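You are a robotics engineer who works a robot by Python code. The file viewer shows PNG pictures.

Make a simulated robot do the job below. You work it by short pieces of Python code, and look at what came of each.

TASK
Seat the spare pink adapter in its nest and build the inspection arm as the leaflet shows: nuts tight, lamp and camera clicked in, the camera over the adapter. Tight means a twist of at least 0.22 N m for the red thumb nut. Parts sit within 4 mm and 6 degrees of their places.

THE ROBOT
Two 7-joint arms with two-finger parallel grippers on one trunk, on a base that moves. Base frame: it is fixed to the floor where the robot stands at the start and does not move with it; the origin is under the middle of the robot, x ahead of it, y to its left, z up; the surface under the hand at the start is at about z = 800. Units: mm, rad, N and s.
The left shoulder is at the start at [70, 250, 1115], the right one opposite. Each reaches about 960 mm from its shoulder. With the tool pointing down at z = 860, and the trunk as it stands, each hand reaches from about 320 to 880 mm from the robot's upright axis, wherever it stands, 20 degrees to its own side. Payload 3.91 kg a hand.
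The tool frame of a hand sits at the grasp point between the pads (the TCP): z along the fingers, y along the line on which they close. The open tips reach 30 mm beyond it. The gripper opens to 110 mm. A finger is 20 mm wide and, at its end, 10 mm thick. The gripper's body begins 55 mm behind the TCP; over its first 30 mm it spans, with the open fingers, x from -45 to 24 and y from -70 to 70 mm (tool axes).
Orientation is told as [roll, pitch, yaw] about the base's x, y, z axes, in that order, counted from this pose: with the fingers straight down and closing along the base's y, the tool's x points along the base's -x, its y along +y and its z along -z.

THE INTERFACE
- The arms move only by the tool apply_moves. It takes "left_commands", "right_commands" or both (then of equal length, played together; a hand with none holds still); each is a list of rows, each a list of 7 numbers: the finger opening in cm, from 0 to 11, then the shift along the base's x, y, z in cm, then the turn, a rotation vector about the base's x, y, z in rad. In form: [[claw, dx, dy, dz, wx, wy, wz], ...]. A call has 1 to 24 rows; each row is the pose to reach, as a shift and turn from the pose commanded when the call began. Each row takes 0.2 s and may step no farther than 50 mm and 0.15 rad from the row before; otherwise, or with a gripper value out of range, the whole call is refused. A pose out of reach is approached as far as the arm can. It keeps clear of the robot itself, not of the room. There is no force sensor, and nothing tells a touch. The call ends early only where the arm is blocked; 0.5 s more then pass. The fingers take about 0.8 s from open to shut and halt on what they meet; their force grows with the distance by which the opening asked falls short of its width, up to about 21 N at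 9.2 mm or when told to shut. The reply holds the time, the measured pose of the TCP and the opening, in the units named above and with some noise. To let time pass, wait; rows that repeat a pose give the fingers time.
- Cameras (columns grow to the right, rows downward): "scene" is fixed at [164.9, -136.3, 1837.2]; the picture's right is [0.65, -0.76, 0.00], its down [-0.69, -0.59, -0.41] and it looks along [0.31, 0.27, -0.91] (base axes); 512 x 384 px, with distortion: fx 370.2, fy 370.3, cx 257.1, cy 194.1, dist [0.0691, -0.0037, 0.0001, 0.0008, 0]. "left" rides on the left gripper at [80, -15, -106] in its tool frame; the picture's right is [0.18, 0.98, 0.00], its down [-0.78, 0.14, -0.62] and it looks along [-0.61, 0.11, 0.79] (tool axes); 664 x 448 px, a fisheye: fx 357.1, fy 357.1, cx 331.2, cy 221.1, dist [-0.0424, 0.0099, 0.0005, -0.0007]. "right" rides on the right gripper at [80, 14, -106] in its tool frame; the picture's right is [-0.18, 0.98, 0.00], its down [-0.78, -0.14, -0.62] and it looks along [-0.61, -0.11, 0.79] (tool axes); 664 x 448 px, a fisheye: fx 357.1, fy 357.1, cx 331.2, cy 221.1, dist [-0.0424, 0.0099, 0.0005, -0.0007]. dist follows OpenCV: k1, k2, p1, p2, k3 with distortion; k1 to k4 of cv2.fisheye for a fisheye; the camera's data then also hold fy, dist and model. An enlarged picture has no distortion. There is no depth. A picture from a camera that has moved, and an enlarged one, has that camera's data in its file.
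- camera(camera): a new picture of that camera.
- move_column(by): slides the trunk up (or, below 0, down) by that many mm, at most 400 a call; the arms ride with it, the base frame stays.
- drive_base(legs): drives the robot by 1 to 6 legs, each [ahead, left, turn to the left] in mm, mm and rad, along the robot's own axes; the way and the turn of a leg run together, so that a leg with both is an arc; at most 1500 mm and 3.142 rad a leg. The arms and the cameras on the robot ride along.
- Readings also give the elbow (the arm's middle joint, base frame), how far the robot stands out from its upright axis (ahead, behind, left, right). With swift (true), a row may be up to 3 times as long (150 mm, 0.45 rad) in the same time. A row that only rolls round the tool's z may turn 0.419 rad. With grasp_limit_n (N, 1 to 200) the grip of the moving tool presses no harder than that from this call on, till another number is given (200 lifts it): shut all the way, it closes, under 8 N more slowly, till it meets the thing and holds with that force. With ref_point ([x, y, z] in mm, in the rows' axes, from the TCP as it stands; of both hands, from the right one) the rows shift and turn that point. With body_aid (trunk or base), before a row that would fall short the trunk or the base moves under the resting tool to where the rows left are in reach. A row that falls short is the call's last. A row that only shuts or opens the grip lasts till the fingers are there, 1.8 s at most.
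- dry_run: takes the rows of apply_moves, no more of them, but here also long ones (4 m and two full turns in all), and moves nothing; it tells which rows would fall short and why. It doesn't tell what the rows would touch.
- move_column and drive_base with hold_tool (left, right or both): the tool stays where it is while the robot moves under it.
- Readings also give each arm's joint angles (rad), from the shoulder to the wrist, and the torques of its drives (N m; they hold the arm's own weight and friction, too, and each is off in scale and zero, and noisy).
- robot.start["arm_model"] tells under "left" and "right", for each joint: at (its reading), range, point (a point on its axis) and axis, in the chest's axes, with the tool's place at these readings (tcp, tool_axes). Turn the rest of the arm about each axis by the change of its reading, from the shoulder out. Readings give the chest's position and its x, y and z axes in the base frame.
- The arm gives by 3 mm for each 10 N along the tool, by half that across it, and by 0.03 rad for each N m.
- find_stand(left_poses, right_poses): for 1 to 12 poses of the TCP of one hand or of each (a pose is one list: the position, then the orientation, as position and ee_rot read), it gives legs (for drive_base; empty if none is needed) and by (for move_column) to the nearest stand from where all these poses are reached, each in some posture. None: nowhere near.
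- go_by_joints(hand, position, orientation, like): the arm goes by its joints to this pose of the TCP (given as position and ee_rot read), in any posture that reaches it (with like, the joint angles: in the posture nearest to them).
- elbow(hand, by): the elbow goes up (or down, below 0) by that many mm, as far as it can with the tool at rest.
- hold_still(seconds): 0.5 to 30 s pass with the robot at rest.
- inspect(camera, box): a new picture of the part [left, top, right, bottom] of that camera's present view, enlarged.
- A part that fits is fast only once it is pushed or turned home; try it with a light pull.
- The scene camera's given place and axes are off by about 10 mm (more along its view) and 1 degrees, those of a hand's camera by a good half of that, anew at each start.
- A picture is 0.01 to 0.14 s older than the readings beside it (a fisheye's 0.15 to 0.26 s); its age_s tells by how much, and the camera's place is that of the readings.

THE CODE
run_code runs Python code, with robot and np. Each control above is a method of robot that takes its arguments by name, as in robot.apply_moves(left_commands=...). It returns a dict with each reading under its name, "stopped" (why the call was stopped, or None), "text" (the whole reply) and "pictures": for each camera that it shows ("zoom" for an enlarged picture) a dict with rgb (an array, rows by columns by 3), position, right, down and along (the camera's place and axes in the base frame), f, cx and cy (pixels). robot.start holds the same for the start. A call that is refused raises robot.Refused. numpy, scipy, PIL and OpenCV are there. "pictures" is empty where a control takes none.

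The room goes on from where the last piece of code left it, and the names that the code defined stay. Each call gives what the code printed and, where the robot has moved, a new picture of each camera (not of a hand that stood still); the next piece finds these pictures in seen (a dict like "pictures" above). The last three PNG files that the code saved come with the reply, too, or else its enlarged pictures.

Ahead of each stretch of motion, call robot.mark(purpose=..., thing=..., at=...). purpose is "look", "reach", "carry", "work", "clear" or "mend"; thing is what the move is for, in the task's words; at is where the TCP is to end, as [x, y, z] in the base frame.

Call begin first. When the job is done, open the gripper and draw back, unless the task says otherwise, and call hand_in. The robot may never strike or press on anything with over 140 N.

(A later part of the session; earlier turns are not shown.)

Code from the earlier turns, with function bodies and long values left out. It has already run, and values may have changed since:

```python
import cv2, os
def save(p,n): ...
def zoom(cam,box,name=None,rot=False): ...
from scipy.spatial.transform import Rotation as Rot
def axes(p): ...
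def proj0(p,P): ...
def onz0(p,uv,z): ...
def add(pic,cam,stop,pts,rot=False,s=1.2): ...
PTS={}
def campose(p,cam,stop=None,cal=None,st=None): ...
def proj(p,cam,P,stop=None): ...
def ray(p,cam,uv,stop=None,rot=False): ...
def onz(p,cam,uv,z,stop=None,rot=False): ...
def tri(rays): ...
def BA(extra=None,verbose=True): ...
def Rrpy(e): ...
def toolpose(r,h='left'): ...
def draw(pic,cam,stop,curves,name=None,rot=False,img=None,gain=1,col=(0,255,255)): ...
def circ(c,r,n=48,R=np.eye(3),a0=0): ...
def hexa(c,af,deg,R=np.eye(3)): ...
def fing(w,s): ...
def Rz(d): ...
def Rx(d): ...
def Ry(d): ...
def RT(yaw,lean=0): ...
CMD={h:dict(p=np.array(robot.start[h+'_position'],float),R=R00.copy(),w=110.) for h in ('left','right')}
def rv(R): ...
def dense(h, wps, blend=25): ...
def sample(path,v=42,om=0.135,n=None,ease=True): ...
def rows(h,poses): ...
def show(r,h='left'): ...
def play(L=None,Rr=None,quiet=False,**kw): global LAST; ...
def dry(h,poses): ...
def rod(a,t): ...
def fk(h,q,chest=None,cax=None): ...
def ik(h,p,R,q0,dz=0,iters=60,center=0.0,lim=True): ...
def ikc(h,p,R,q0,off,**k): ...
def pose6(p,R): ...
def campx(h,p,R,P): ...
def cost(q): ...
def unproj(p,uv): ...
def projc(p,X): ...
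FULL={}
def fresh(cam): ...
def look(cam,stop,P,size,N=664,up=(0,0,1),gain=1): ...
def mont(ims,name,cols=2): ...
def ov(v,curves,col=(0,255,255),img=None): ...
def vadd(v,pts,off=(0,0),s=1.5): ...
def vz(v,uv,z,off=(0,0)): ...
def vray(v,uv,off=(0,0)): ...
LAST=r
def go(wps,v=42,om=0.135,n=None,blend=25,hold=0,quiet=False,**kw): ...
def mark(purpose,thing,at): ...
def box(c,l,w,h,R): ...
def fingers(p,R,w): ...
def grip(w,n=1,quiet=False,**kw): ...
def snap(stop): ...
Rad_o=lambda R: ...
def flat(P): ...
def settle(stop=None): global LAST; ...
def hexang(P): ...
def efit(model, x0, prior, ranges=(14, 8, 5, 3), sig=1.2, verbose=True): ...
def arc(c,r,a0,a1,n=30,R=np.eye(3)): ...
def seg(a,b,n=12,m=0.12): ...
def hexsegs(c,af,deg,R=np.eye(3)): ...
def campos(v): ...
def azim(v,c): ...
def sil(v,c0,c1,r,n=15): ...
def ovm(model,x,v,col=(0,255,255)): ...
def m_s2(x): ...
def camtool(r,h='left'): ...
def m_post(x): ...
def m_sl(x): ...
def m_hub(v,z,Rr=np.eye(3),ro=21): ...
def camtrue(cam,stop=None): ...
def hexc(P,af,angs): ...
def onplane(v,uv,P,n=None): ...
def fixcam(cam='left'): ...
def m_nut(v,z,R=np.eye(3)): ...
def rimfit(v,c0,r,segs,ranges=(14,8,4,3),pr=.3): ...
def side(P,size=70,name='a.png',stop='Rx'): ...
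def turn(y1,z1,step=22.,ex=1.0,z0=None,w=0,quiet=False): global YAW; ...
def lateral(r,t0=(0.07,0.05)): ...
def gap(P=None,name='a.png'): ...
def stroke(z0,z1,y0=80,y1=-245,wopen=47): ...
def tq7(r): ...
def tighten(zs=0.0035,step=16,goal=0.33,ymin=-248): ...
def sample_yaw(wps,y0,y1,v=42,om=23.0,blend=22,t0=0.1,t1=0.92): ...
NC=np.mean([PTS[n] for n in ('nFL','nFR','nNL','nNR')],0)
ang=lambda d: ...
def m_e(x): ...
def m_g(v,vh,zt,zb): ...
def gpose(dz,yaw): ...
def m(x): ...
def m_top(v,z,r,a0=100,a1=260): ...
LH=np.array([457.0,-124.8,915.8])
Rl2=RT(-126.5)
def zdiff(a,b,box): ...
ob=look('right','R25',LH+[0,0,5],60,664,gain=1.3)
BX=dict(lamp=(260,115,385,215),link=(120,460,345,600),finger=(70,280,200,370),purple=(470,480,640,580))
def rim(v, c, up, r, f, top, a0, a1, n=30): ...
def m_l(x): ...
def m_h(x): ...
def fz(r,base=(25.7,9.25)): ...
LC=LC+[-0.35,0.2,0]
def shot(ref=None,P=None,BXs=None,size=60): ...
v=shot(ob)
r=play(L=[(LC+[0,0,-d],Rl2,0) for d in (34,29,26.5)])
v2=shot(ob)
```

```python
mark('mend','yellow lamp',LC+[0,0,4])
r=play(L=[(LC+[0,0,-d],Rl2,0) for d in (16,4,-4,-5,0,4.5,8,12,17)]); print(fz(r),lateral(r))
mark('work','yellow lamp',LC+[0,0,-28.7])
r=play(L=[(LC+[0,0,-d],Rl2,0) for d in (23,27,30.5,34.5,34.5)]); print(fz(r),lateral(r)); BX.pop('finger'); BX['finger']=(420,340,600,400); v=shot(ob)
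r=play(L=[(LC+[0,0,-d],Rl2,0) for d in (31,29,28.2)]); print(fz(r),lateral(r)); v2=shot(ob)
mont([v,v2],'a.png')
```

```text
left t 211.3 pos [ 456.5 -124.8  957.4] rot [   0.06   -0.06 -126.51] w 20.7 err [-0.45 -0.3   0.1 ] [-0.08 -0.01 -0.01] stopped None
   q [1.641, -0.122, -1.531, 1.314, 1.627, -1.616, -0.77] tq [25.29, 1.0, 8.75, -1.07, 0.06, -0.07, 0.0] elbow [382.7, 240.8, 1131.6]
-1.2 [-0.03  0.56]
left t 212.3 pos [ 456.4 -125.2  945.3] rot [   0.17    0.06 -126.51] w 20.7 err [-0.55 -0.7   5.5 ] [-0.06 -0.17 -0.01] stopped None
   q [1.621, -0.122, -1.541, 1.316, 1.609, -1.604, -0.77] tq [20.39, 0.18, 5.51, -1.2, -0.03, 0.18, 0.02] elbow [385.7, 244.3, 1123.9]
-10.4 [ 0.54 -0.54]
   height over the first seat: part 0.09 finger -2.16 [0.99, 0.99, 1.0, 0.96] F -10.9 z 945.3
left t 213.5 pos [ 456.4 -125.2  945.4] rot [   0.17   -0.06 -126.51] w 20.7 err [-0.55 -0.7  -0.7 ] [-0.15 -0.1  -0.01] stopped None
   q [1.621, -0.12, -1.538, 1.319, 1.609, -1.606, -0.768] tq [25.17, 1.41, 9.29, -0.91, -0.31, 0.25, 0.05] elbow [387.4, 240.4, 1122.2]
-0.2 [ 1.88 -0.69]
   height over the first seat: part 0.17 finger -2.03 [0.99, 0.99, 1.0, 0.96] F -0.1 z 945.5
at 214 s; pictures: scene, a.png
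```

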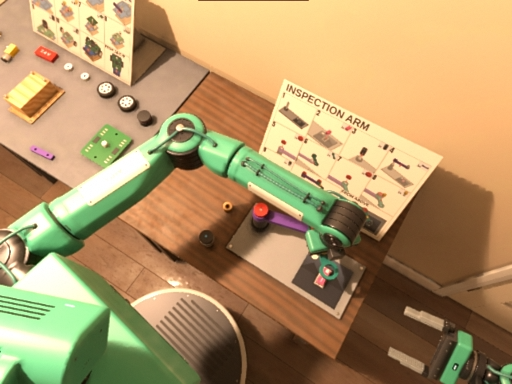

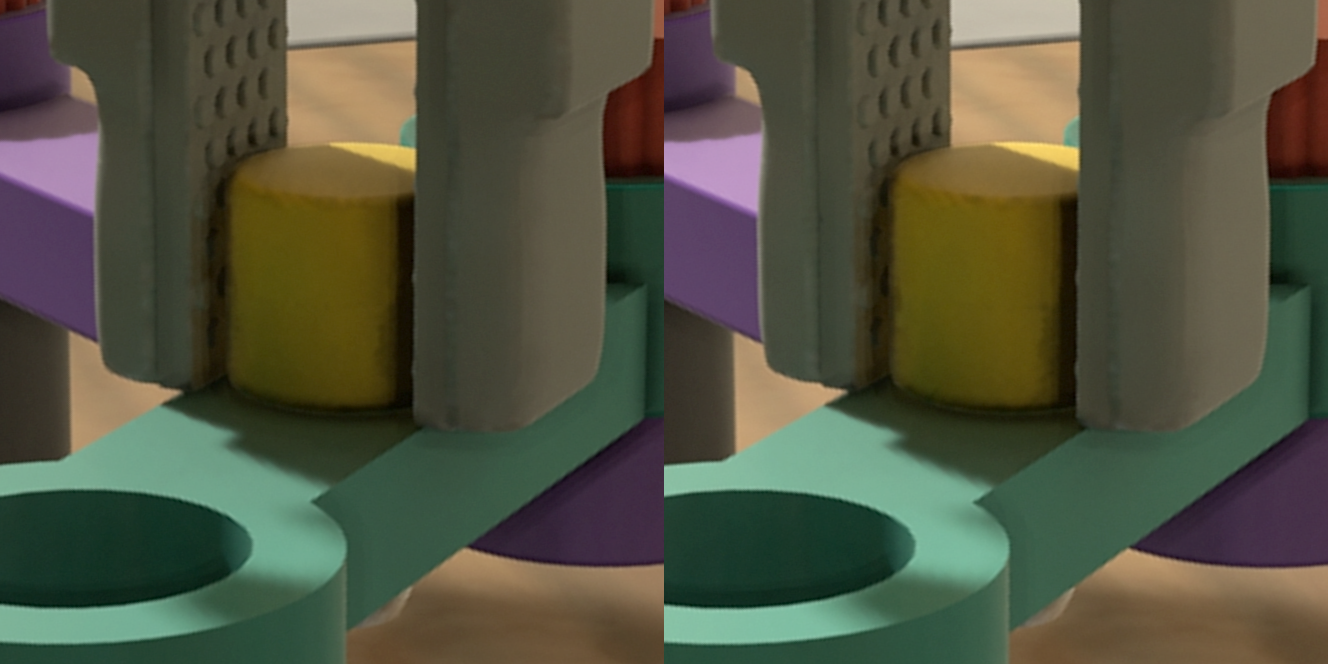

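```python
r=play(L=[(LC+[0,0,-27.5],Rl2,0)]); print(fz(r),lateral(r)); v2=shot(ob); print(LAST['left_joint torques']); save(v2,'a.png')
```

```text
left t 214.3 pos [ 456.4 -125.2  945.5] rot [   0.17   -0.06 -126.51] w 20.7 err [-0.55 -0.7  -1.3 ] [-0.15 -0.1  -0.01] stopped None
   q [1.621, -0.12, -1.538, 1.319, 1.609, -1.606, -0.768] tq [26.99, -0.51, 10.42, -0.32, 0.0, 0.35, 0.07] elbow [385.3, 242.2, 1124.3]
3.0 [ 0.51 -1.34]
   height over the first seat: part 0.14 finger -2.08 [0.99, 0.99, 1.0, 0.96] F 2.5 z 945.5
[26.75, -0.27, 10.2, -0.75, 0.0, 0.42, 0.09]
at 215 s; pictures: scene, a.png
```

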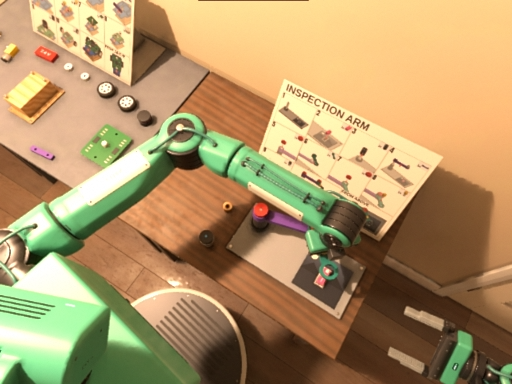

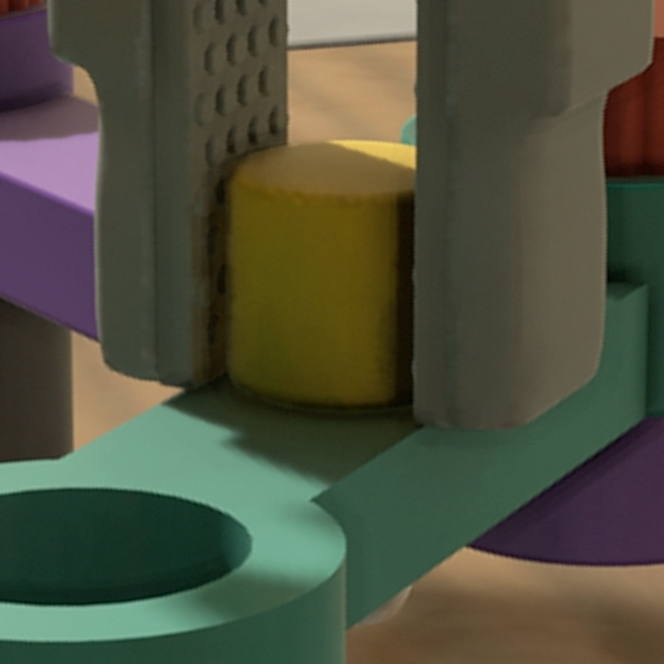

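```python
CP=PTS['camdot'].copy(); print(CP)
mark('clear','yellow lamp',LC+[0,0,10])
r=play(L=[(LC+[0,0,-28.8],Rl2,0),(LC+[0,0,-28.8],Rl2,38)],quiet=True)
c=CMD['left']['p'].copy(); Rc_=RT(-120)
gp=np.array([CP[0],CP[1],865.0]); hov=gp+[0,0,40]
ps=sample(dense('left',[(c+[0,0,42],Rl2,38),([345,40,980],RT(-123),54),(hov+[6,-12,35],Rc_,58),(hov,Rc_,58)],14),v=42)
print(np.array([q[0] for q in ps]))
mark('reach','camera',gp)
r=play(L=ps); YAW=-120
p,R=settle(); fresh('scene')
l3=look('left','L32',CP-[0,0,10],70,664,gain=1.4); v2=look('right','Rx',LH+[0,0,5],60,664,gain=1.3); print({k:zdiff(ob,v2,b) for k,b in BX.items()}); mont([l3,v2],'a.png')
```

```text
[298.49 137.05 859.93]
[[ 456.95 -124.5   966.24]
 [ 442.38 -103.09  986.52]
 [ 419.05  -68.82  984.96]
 [ 395.73  -34.55  983.4 ]
 [ 372.41   -0.28  981.84]
 [ 349.21   34.05  979.95]
 [ 331.31   68.74  966.48]
 [ 314.89  103.21  950.27]
 [ 301.81  130.41  924.37]
 [ 298.49  137.05  905.  ]]
left t 218.1 pos [297.1 137.  904.9] rot [   0.11   -0.06 -119.98] w 57.9 err [-1.39 -0.05 -0.1 ] [-0.11 -0.07  0.02] stopped None
   q [1.539, 0.56, -1.571, 2.311, 1.536, -1.576, -0.346] tq [20.18, -0.31, 7.72, -0.42, 0.17, -0.08, 0.01] elbow [342.1, 508.8, 1093.7]
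{'lamp': ((np.int64(-45), np.int64(45)), 'edge'), 'link': (array([7. , 9.1]), 0.9), 'purple': (array([ 7.5, 11.4]), 0.99), 'finger': ((np.int64(-45), np.int64(-45)), 'edge')}
at 219 s; pictures: scene, left, a.png
```

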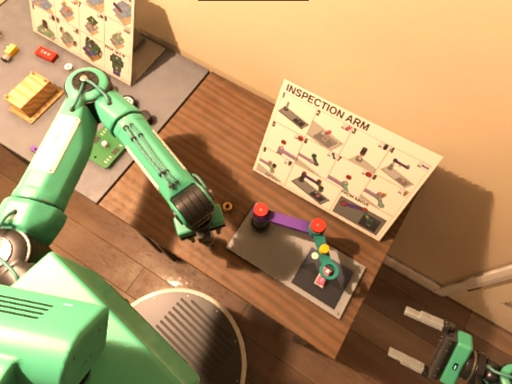

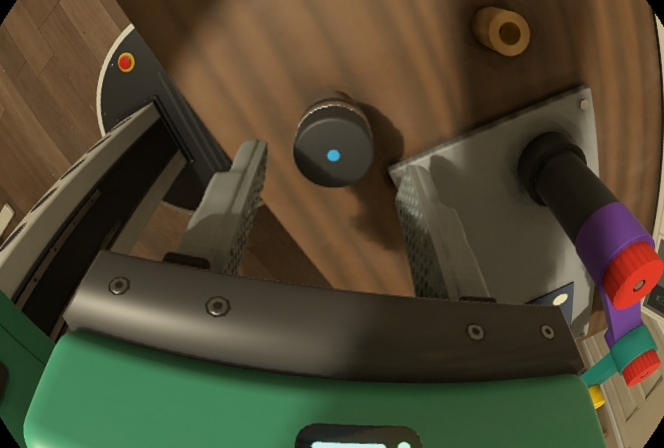

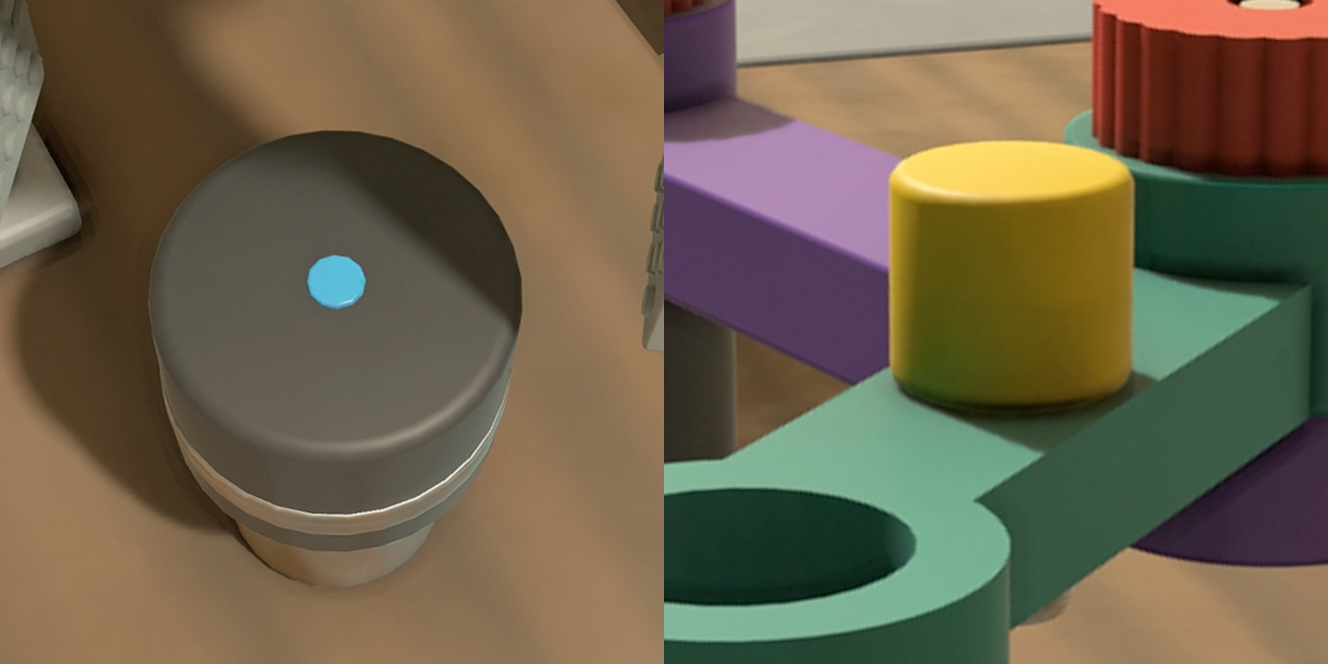

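```python
x=vz(l3,[(336,282)],CP[2])[0]; print(x)
gp=np.r_[(x[:2]+CP[:2])/2,864.5]
mark('reach','camera',gp)
r=play(L=sample(dense('left',[(gp,Rc_,52)]),v=22)+[(gp,Rc_,0)])
RG=np.array([427.3,-164.8,915.6]); Rc2=RT(-126.5); hov=RG+[0,0,4+64.5]; c=CMD['left']['p'].copy()
if 35<r['left_width']<40:
    ps=sample(dense('left',[(c+[0,0,40],Rc_,0),([350,-10,985],RT(-124),0),(hov+[-8,14,22],Rc2,0)],22),v=40)+[(hov+[0,0,12],Rc2,0),(hov,Rc2,0)]
    print(np.array([q[0] for q in ps]))
    mark('carry','camera',hov)
    r=play(L=ps); YAW=-126.5
p,R=settle()
o1=look('left','L33',RG+[0,0,30],80,664,gain=1.5); o2=look('right','R30',RG+[0,0,28],90,664,gain=1.4); mont([o1,o2],'a.png'); print(camtool(LAST))
```

```text
[297.83 136.55 859.93]
left t 220.3 pos [298.9 136.4 863.4] rot [  -0.4     0.   -120.09] w 36.6 err [ 0.74 -0.4  -1.1 ] [ 0.2   0.35 -0.09] stopped None
   q [1.471, 0.557, -1.632, 2.293, 1.433, -1.545, -0.354] tq [20.62, -0.02, 7.66, 1.12, 0.05, -0.04, 0.05] elbow [340.2, 506.2, 1067.6]
[[ 298.16  136.8   882.94]
 [ 303.98  120.32  913.44]
 [ 314.87   89.47  930.45]
 [ 325.78   58.58  947.39]
 [ 336.69   27.69  964.33]
 [ 347.97   -3.43  980.56]
 [ 362.8   -36.02  988.9 ]
 [ 378.95  -68.81  993.81]
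 [ 395.09 -101.61  998.73]
 [ 411.23 -134.4  1003.64]
 [ 419.3  -150.8  1006.1 ]
 [ 427.3  -164.8   996.1 ]
 [ 427.3  -164.8   984.1 ]]
left t 223.4 pos [ 429.2 -164.7  984.3] rot [  -0.11   -0.29 -126.22] w 36.7 err [1.9 0.1 0.2] [-0.16  0.26  0.28] stopped None
   q [1.663, -0.216, -1.485, 1.271, 1.639, -1.656, -0.71] tq [24.08, 1.21, 8.8, -0.79, 0.07, 0.01, 0.08] elbow [376.6, 204.0, 1143.4]
(array([  79.97,  -14.4 , -106.44]), array([-0.12,  0.17,  0.08]))
at 224 s; pictures: scene, left, a.png
```

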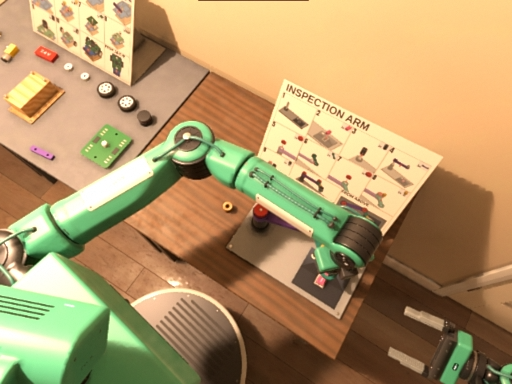

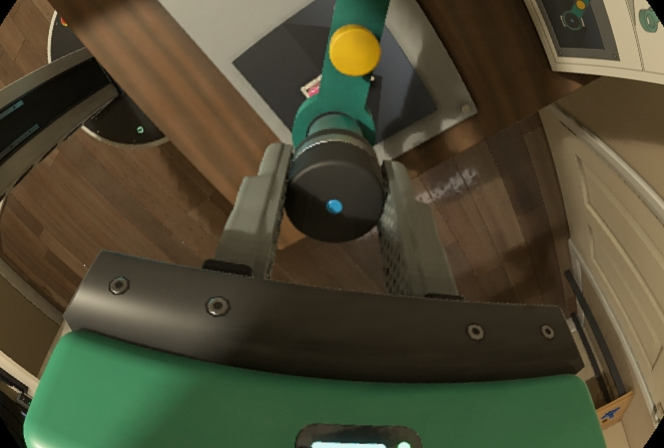

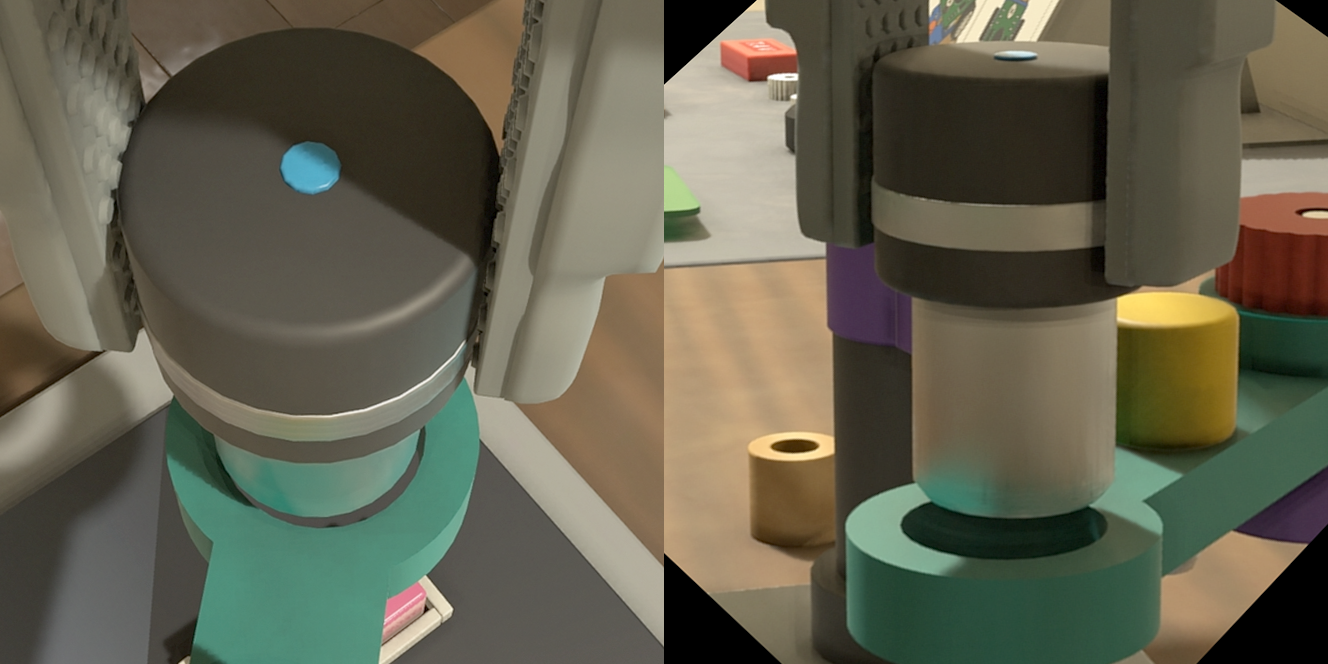

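```python
dot=tri([vray(o1,(310.5,167.5)),vray(o2,(1015-664,55))]); print('dot',dot)
def m_r(x):
    c=np.array(x[:3]); a=azim(o1,c); b=azim(o2,c)
    return [(o1,arc(c,x[3],a-80,a+80,40)),(o2,arc(c,x[3],b-110,b+110,50)),(o1,arc(c,x[4],a-90,a-48,12)),(o1,arc(c,x[4],a+40,a+90,12)),(o2,arc(c,x[4],b-110,b+70,40))]
r0=tri([vray(o1,(322,433)),vray(o2,(1004-664,527))]); print(r0)
xr=efit(m_r,np.r_[r0,14.3,22],np.array([3,3,3,.2,.3]),ranges=(12,8,5,3))
def m_c(x):
    c=np.array(x[:3]); up=Rot.from_rotvec(np.radians([x[3],x[4],0])).as_matrix()[:,2]
    return [(o1,rim(o1,c,up,x[7],x[6],0,-55,55)),(o2,rim(o2,c,up,x[7],x[6],0,-80,30)),(o1,rim(o1,c+up*x[10],up,x[7],x[6],1,120,240)),(o1,arc(c+up*(x[10]+0.4),2.9,0,350,20)),(o2,rim(o2,c+up*x[10],up,x[7],x[6],1,150,255)),
            (o1,rim(o1,c-up*x[8],up,x[5],x[9],0,-70,70)),(o2,rim(o2,c-up*x[8],up,x[5],x[9],0,-80,80))]+[(o2,q) for q in sil(o2,c-up*5,c-up*26,x[5])]
xc=efit(m_c,[dot[0],dot[1],dot[2]-30.5,0,0,13.9,2,19,30,3,30],np.array([3,3,3,2,2,.1,.5,.05,.3,.7,.2]),ranges=(10,8,5,3))
up=Rot.from_rotvec(np.radians([xc[3],xc[4],0])).as_matrix()[:,2]; print('head bottom',xc[:3],'tip',xc[:3]-up*xc[8],'ring',xr)
mont([ov(v,[c for w,c in m_r(xr)+m_c(xc) if w is v]) for v in (o1,o2)],'a.png')
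```

```text
dot [ 429.86 -164.46  981.16]
[ 428.4  -165.57  915.84]
fit [ 428.35 -165.63  916.37   14.3    21.91] med 0.24 n 152 / 154
fit [ 429.78 -164.69  951.16    0.04   -0.07   13.92    2.09   18.99   30.57    3.53   29.55] med 0.25 n 229 / 230
head bottom [ 429.78 -164.69  951.16] tip [ 429.81 -164.67  920.59] ring [ 428.35 -165.63  916.37   14.3    21.91]
at 224 s; pictures: a.png
```

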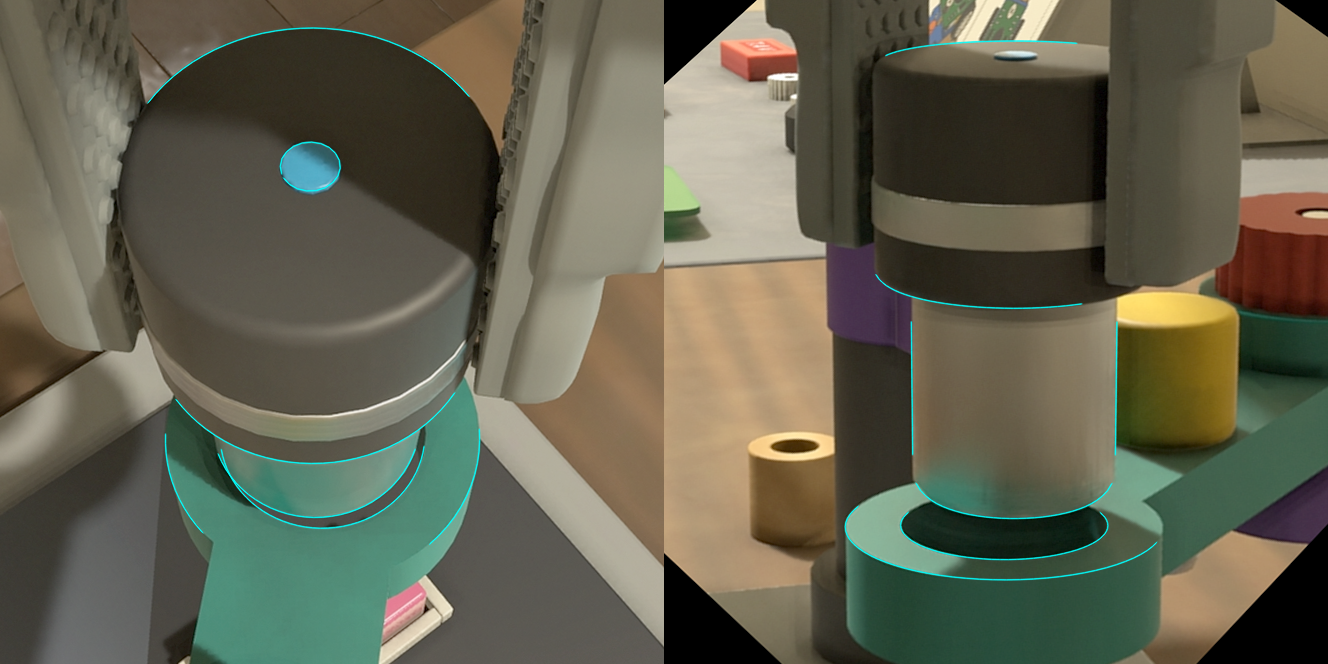

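```python
CC=CMD['left']['p'].copy()+[-1.45,-0.95,0]; z0r=LAST['left_position'][2]
mark('work','camera',CC+[0,0,-34.8])
r=play(L=[(CC+[0,0,-d],Rc2,0) for d in (1.5,4.5,8,12,16)]); base=(r['left_joint torques'][0],r['left_joint torques'][2]); print(lateral(r),base)
if z0r-r['left_position'][2]>13.5:
    r=play(L=[(CC+[0,0,-d],Rc2,0) for d in (23,29,33.5,37.5,41.5,41.5)]); print(fz(r,(24.3,8.85)),lateral(r))
p,R=settle(); print('down',z0r-p[2],fz(LAST,(24.3,8.85)))
cb=look('right','Rx',RG+[0,0,5],76,664,gain=1.4); save(cb,'a.png')
```

```text
left t 225.1 pos [ 427.4 -166.3  968. ] rot [  -0.34    0.   -126.28] w 36.7 err [ 1.55 -0.55 -0.1 ] [0.2  0.28 0.22] stopped None
   q [1.662, -0.222, -1.517, 1.271, 1.646, -1.63, -0.707] tq [24.83, -0.33, 8.91, -0.41, 0.17, 0.47, 0.08] elbow [376.8, 204.6, 1136.7]
[-0.32 -1.98] (24.83, 8.91)
left t 226.6 pos [ 426.9 -164.2  948.4] rot [   0.23    0.17 -126.51] w 36.7 err [1.05 1.55 5.8 ] [ 0.   -0.29 -0.01] stopped None
   q [1.632, -0.218, -1.536, 1.279, 1.614, -1.607, -0.71] tq [17.0, -2.26, 3.67, -0.37, 0.31, 0.58, 0.01] elbow [378.4, 202.8, 1125.8]
-14.8 [-0.93 -2.54]
down 35.89999999999998 -14.4
at 227 s; pictures: scene, left, a.png
```

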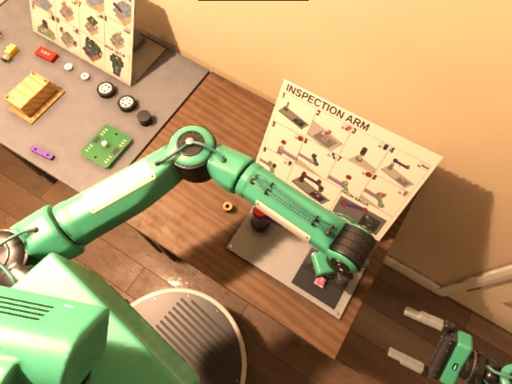

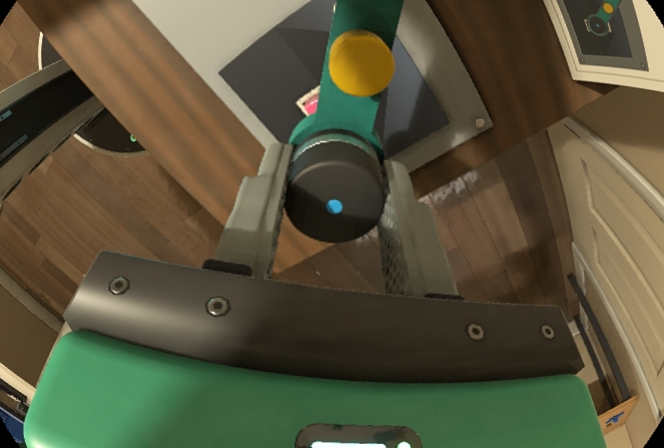

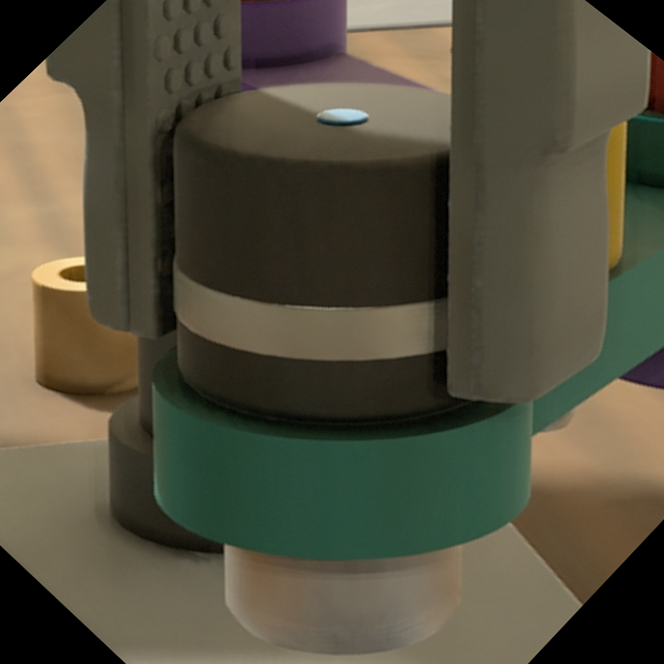

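```python
BC=dict(lamp=(220,280,420,375),link=(140,470,300,560),finger=(460,350,600,400))
BASE=(24.5,8.87)
def shotc():
    p,R=settle(); v=look('right','Rx',RG+[0,0,5],76,664,gain=1.4); d={k:zdiff(cb,v,b) for k,b in BC.items()}; s=664/76*0.95
    h=(d['link'][0][1]-d['lamp'][0][1])/s
    print('   height',round(h,2),'finger',((d['link'][0][1]-d['finger'][0][1])/s).round(2),[d[k][1] for k in d],'F',fz(LAST,BASE),lateral(LAST)); return v,h
r=play(L=[(CC+[0,0,-d],Rc2,0) for d in (38,35.6,34.7)]); f1=fz(r,BASE); print(f1); v,h=shotc()
if h<0.3 and (f1+fz(LAST,BASE))/2<1.8:
    r=play(L=[(CC+[0,0,-34.0],Rc2,0)]); print(fz(r,BASE)); v,h=shotc()
save(v,'a.png')
```

```text
left t 227.8 pos [ 427.  -164.3  948.7] rot [   0.06    0.17 -126.62] w 36.7 err [ 1.15  1.45 -0.7 ] [ 0.1  -0.15 -0.12] stopped None
   q [1.632, -0.218, -1.534, 1.281, 1.616, -1.611, -0.709] tq [24.49, -0.21, 10.01, -0.54, 0.16, 0.61, 0.07] elbow [376.4, 205.3, 1125.7]
2.3
   height 0.06 finger -0.01 [1.0, 0.99, 0.99] F 0.1 [-0.63 -2.98]
left t 228.7 pos [ 427.  -164.3  948.8] rot [   0.06    0.11 -126.62] w 36.7 err [ 1.15  1.45 -1.3 ] [ 0.06 -0.11 -0.12] stopped None
   q [1.632, -0.218, -1.532, 1.283, 1.616, -1.609, -0.709] tq [25.3, 0.3, 10.47, -0.17, 0.25, 0.53, 0.07] elbow [376.4, 205.3, 1125.7]
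3.7
   height 0.27 finger 0.16 [1.0, 0.97, 0.99] F 2.6 [-0.38 -2.59]
at 229 s; pictures: scene, a.png
```

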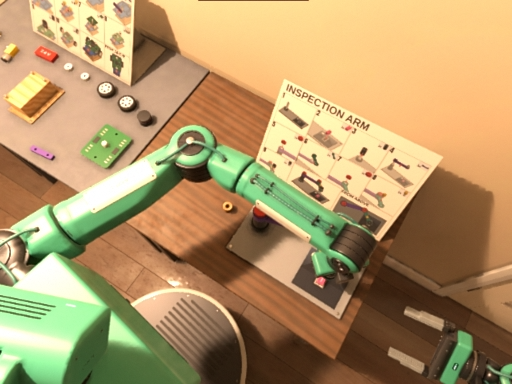

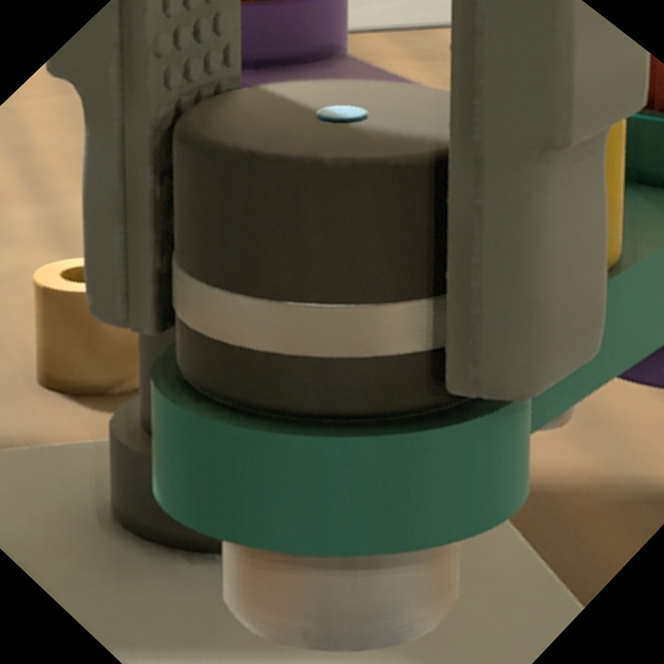

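```python
end=np.array([360,260,1050.])
mark('clear','camera',end)
r=play(L=[(CC+[0.1,0.4,-35.6],Rc2,0),(CC+[0.1,0.4,-35.6],Rc2,58)],quiet=True)
c=CMD['left']['p'].copy()
ps=sample(dense('left',[(c+[0,0,60],Rc2,58),([390,0,1035],RT(-120),85),(end,RT(-110),110)],14),v=44)
print(np.array([q[0] for q in ps]))
r=play(L=ps)
p,R=settle(); fresh('scene')
z1=look('right','Rf',[455,-80,880],230,664,gain=1.2); z2=look('scene','S',[450,-60,880],330,664,up=(1,0,0)); mont([z1,z2],'a.png')
z3=look('right','Rf',[450,-135,925],110,664,gain=1.3); z4=look('right','Rf',NC+[0,0,3],80,664,gain=1.3); mont([z3,z4],'b.png')
z5=look('scene','S',[450,-130,925],150,664,up=(1,0,0)); save(z5,'c.png')
```

```text
[[ 425.95 -165.35  968.87]
 [ 424.66 -159.41 1007.68]
 [ 416.22 -120.59 1015.67]
 [ 407.67  -81.26 1021.98]
 [ 399.12  -41.93 1028.28]
 [ 390.79   -2.52 1034.35]
 [ 385.64   37.78 1037.18]
 [ 380.98   78.18 1039.51]
 [ 376.32  118.58 1041.84]
 [ 371.66  158.99 1044.17]
 [ 366.99  199.39 1046.5 ]
 [ 362.33  239.8  1048.83]
 [ 360.    260.   1050.  ]]
left t 233.0 pos [ 359.   261.5 1050.3] rot [  -0.06   -0.17 -110.01] w 107.8 err [-1.   1.5  0.3] [-0.14  0.11 -0.01] stopped None
   q [1.709, 0.881, -1.307, 2.178, 1.861, -1.815, -0.576] tq [18.82, -1.68, 7.24, -2.87, 0.09, -0.11, 0.11] elbow [258.3, 610.6, 1147.5]
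at 234 s; pictures: scene, left, a.png, b.png, c.png
```

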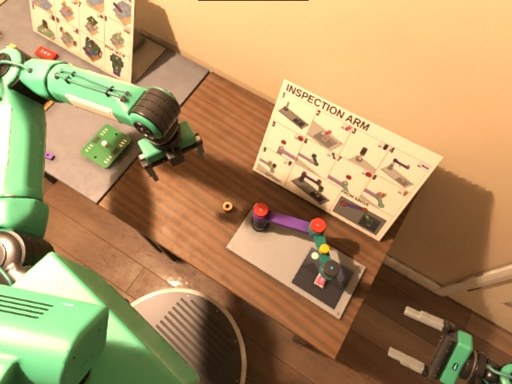

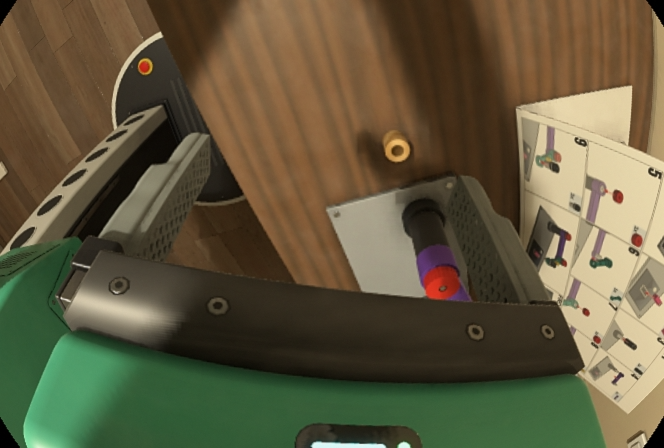

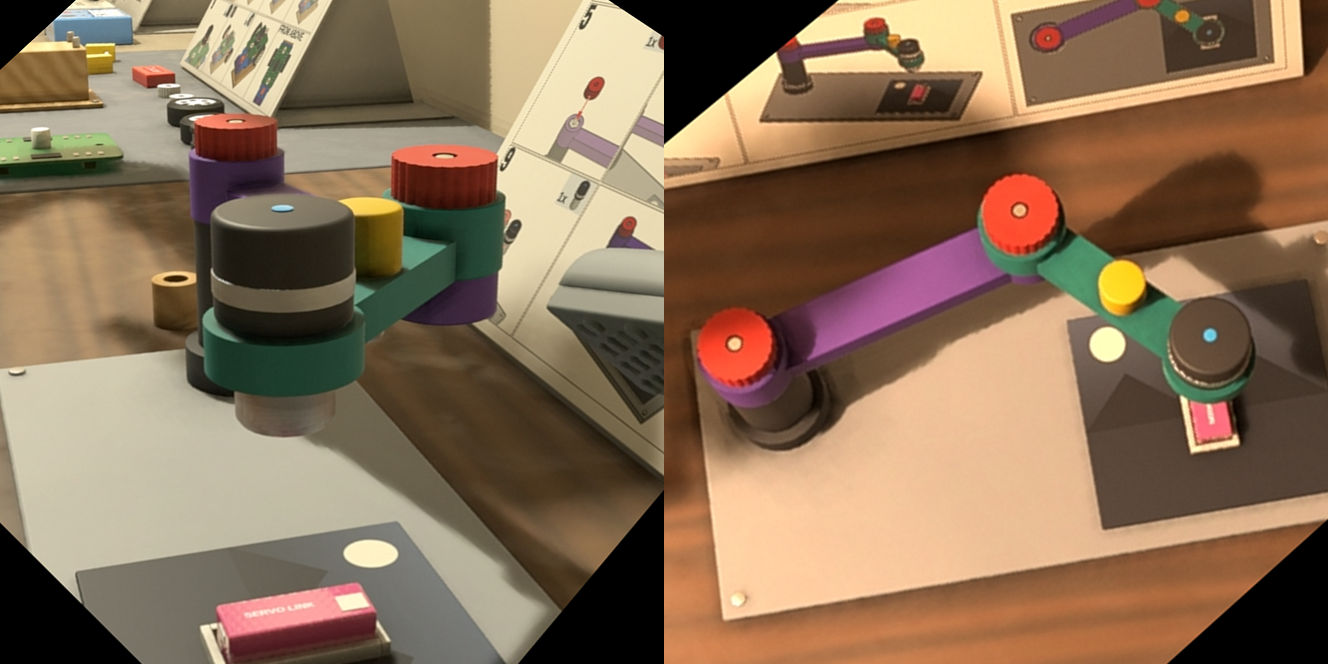

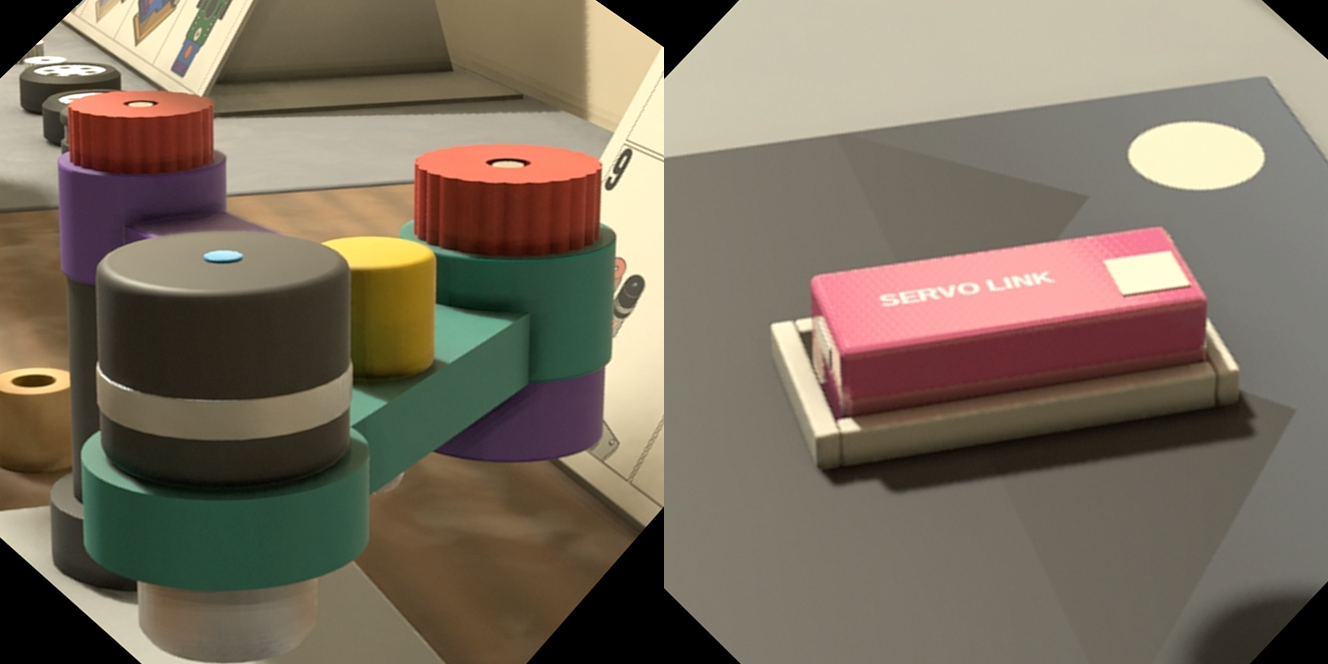

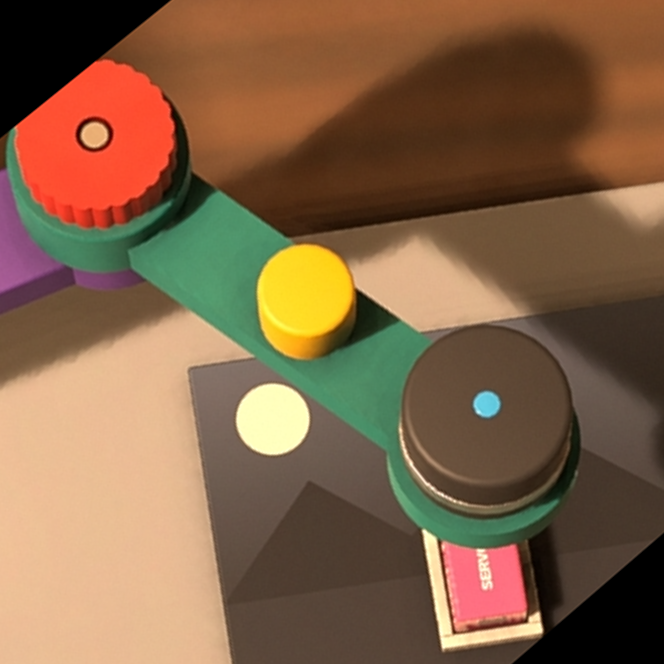

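```python
vadd(z3,dict(fdot=(223,256),post=(141,104),estud=(508,163)),s=1.2); vadd(z4,dict(moon=(1196.5,155.5),m1=(1089,196),m2=(1297,409),nNL=(770,324),nNR=(817,437),nFR=(1240,369),yNL=(1104,259),yFL=(1171,251),yFR=(1191,286),yNR=(1122,295)),(664,0),2)
vadd(z5,dict(fdot=(487,404),estud=(94,134),moon=(273,419),m1=(309,481)))
sol=BA(flat,False); NC=np.mean([PTS[n] for n in ('nFL','nFR','nNL','nNR')],0)
print('camera',PTS['fdot'],'nest',NC,'off',(PTS['fdot']-NC)[:2],'elbow',PTS['estud'],ang(PTS['estud']-PTS['post']),ang(PTS['fdot']-PTS['estud']))
Aq=vz(z4,[(811-664,277),(1166-664,227),(1205-664,297),(843-664,352)],PTS['yFR'][2]-0.5); print('adapter',Aq.mean(0),ang(Aq[1]-Aq[0]),ang(PTS['nFL']-PTS['nNL']))
a=robot.start['pictures']['scene']['rgb']; b=FULL['scene']['rgb']
save(cv2.resize(np.hstack([a,b]),None,fx=1.5,fy=1.5,interpolation=cv2.INTER_CUBIC),'a.png')
```

```text
camera [ 427.4  -164.45  945.47] nest [ 429.28 -164.85  815.38] off [-1.88  0.4 ] elbow [492.6  -76.8  938.81] -66.72336733965813 -126.64515481877363
adapter [ 429.88 -165.1   823.97] 8.215304390182283 8.997729791679774
at 234 s; pictures: a.png
```

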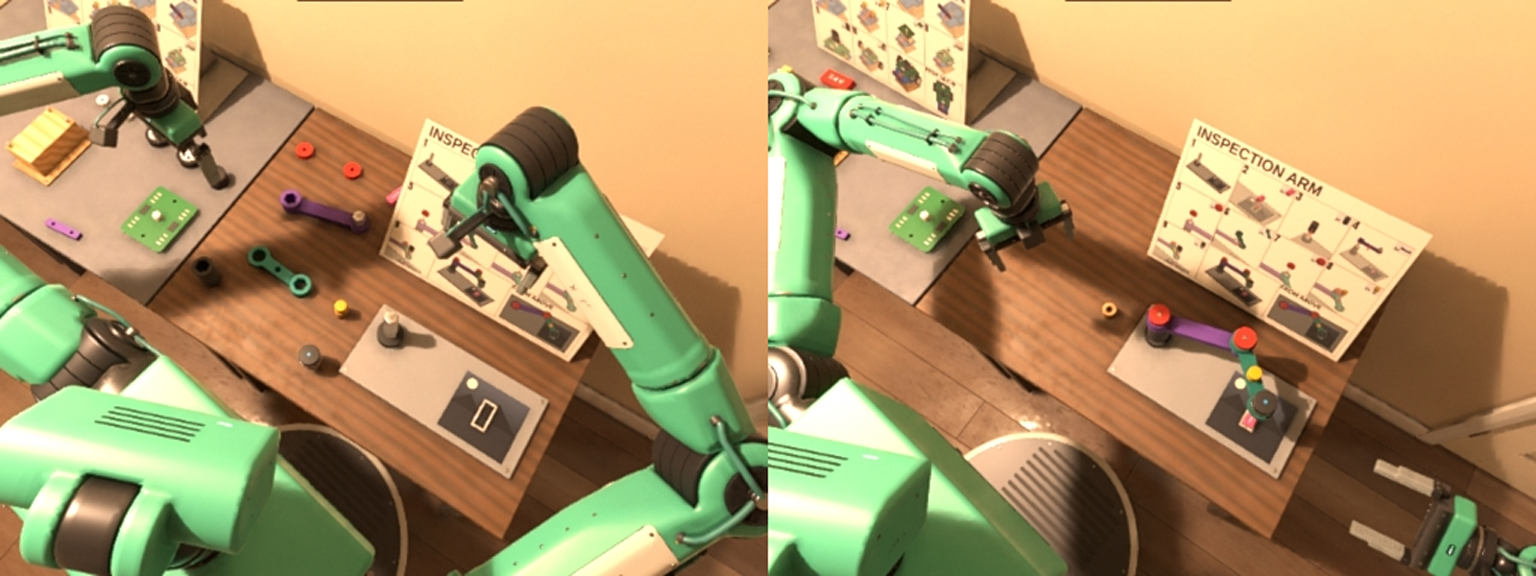

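Request:
hand_in()

```text
Handed in.
```

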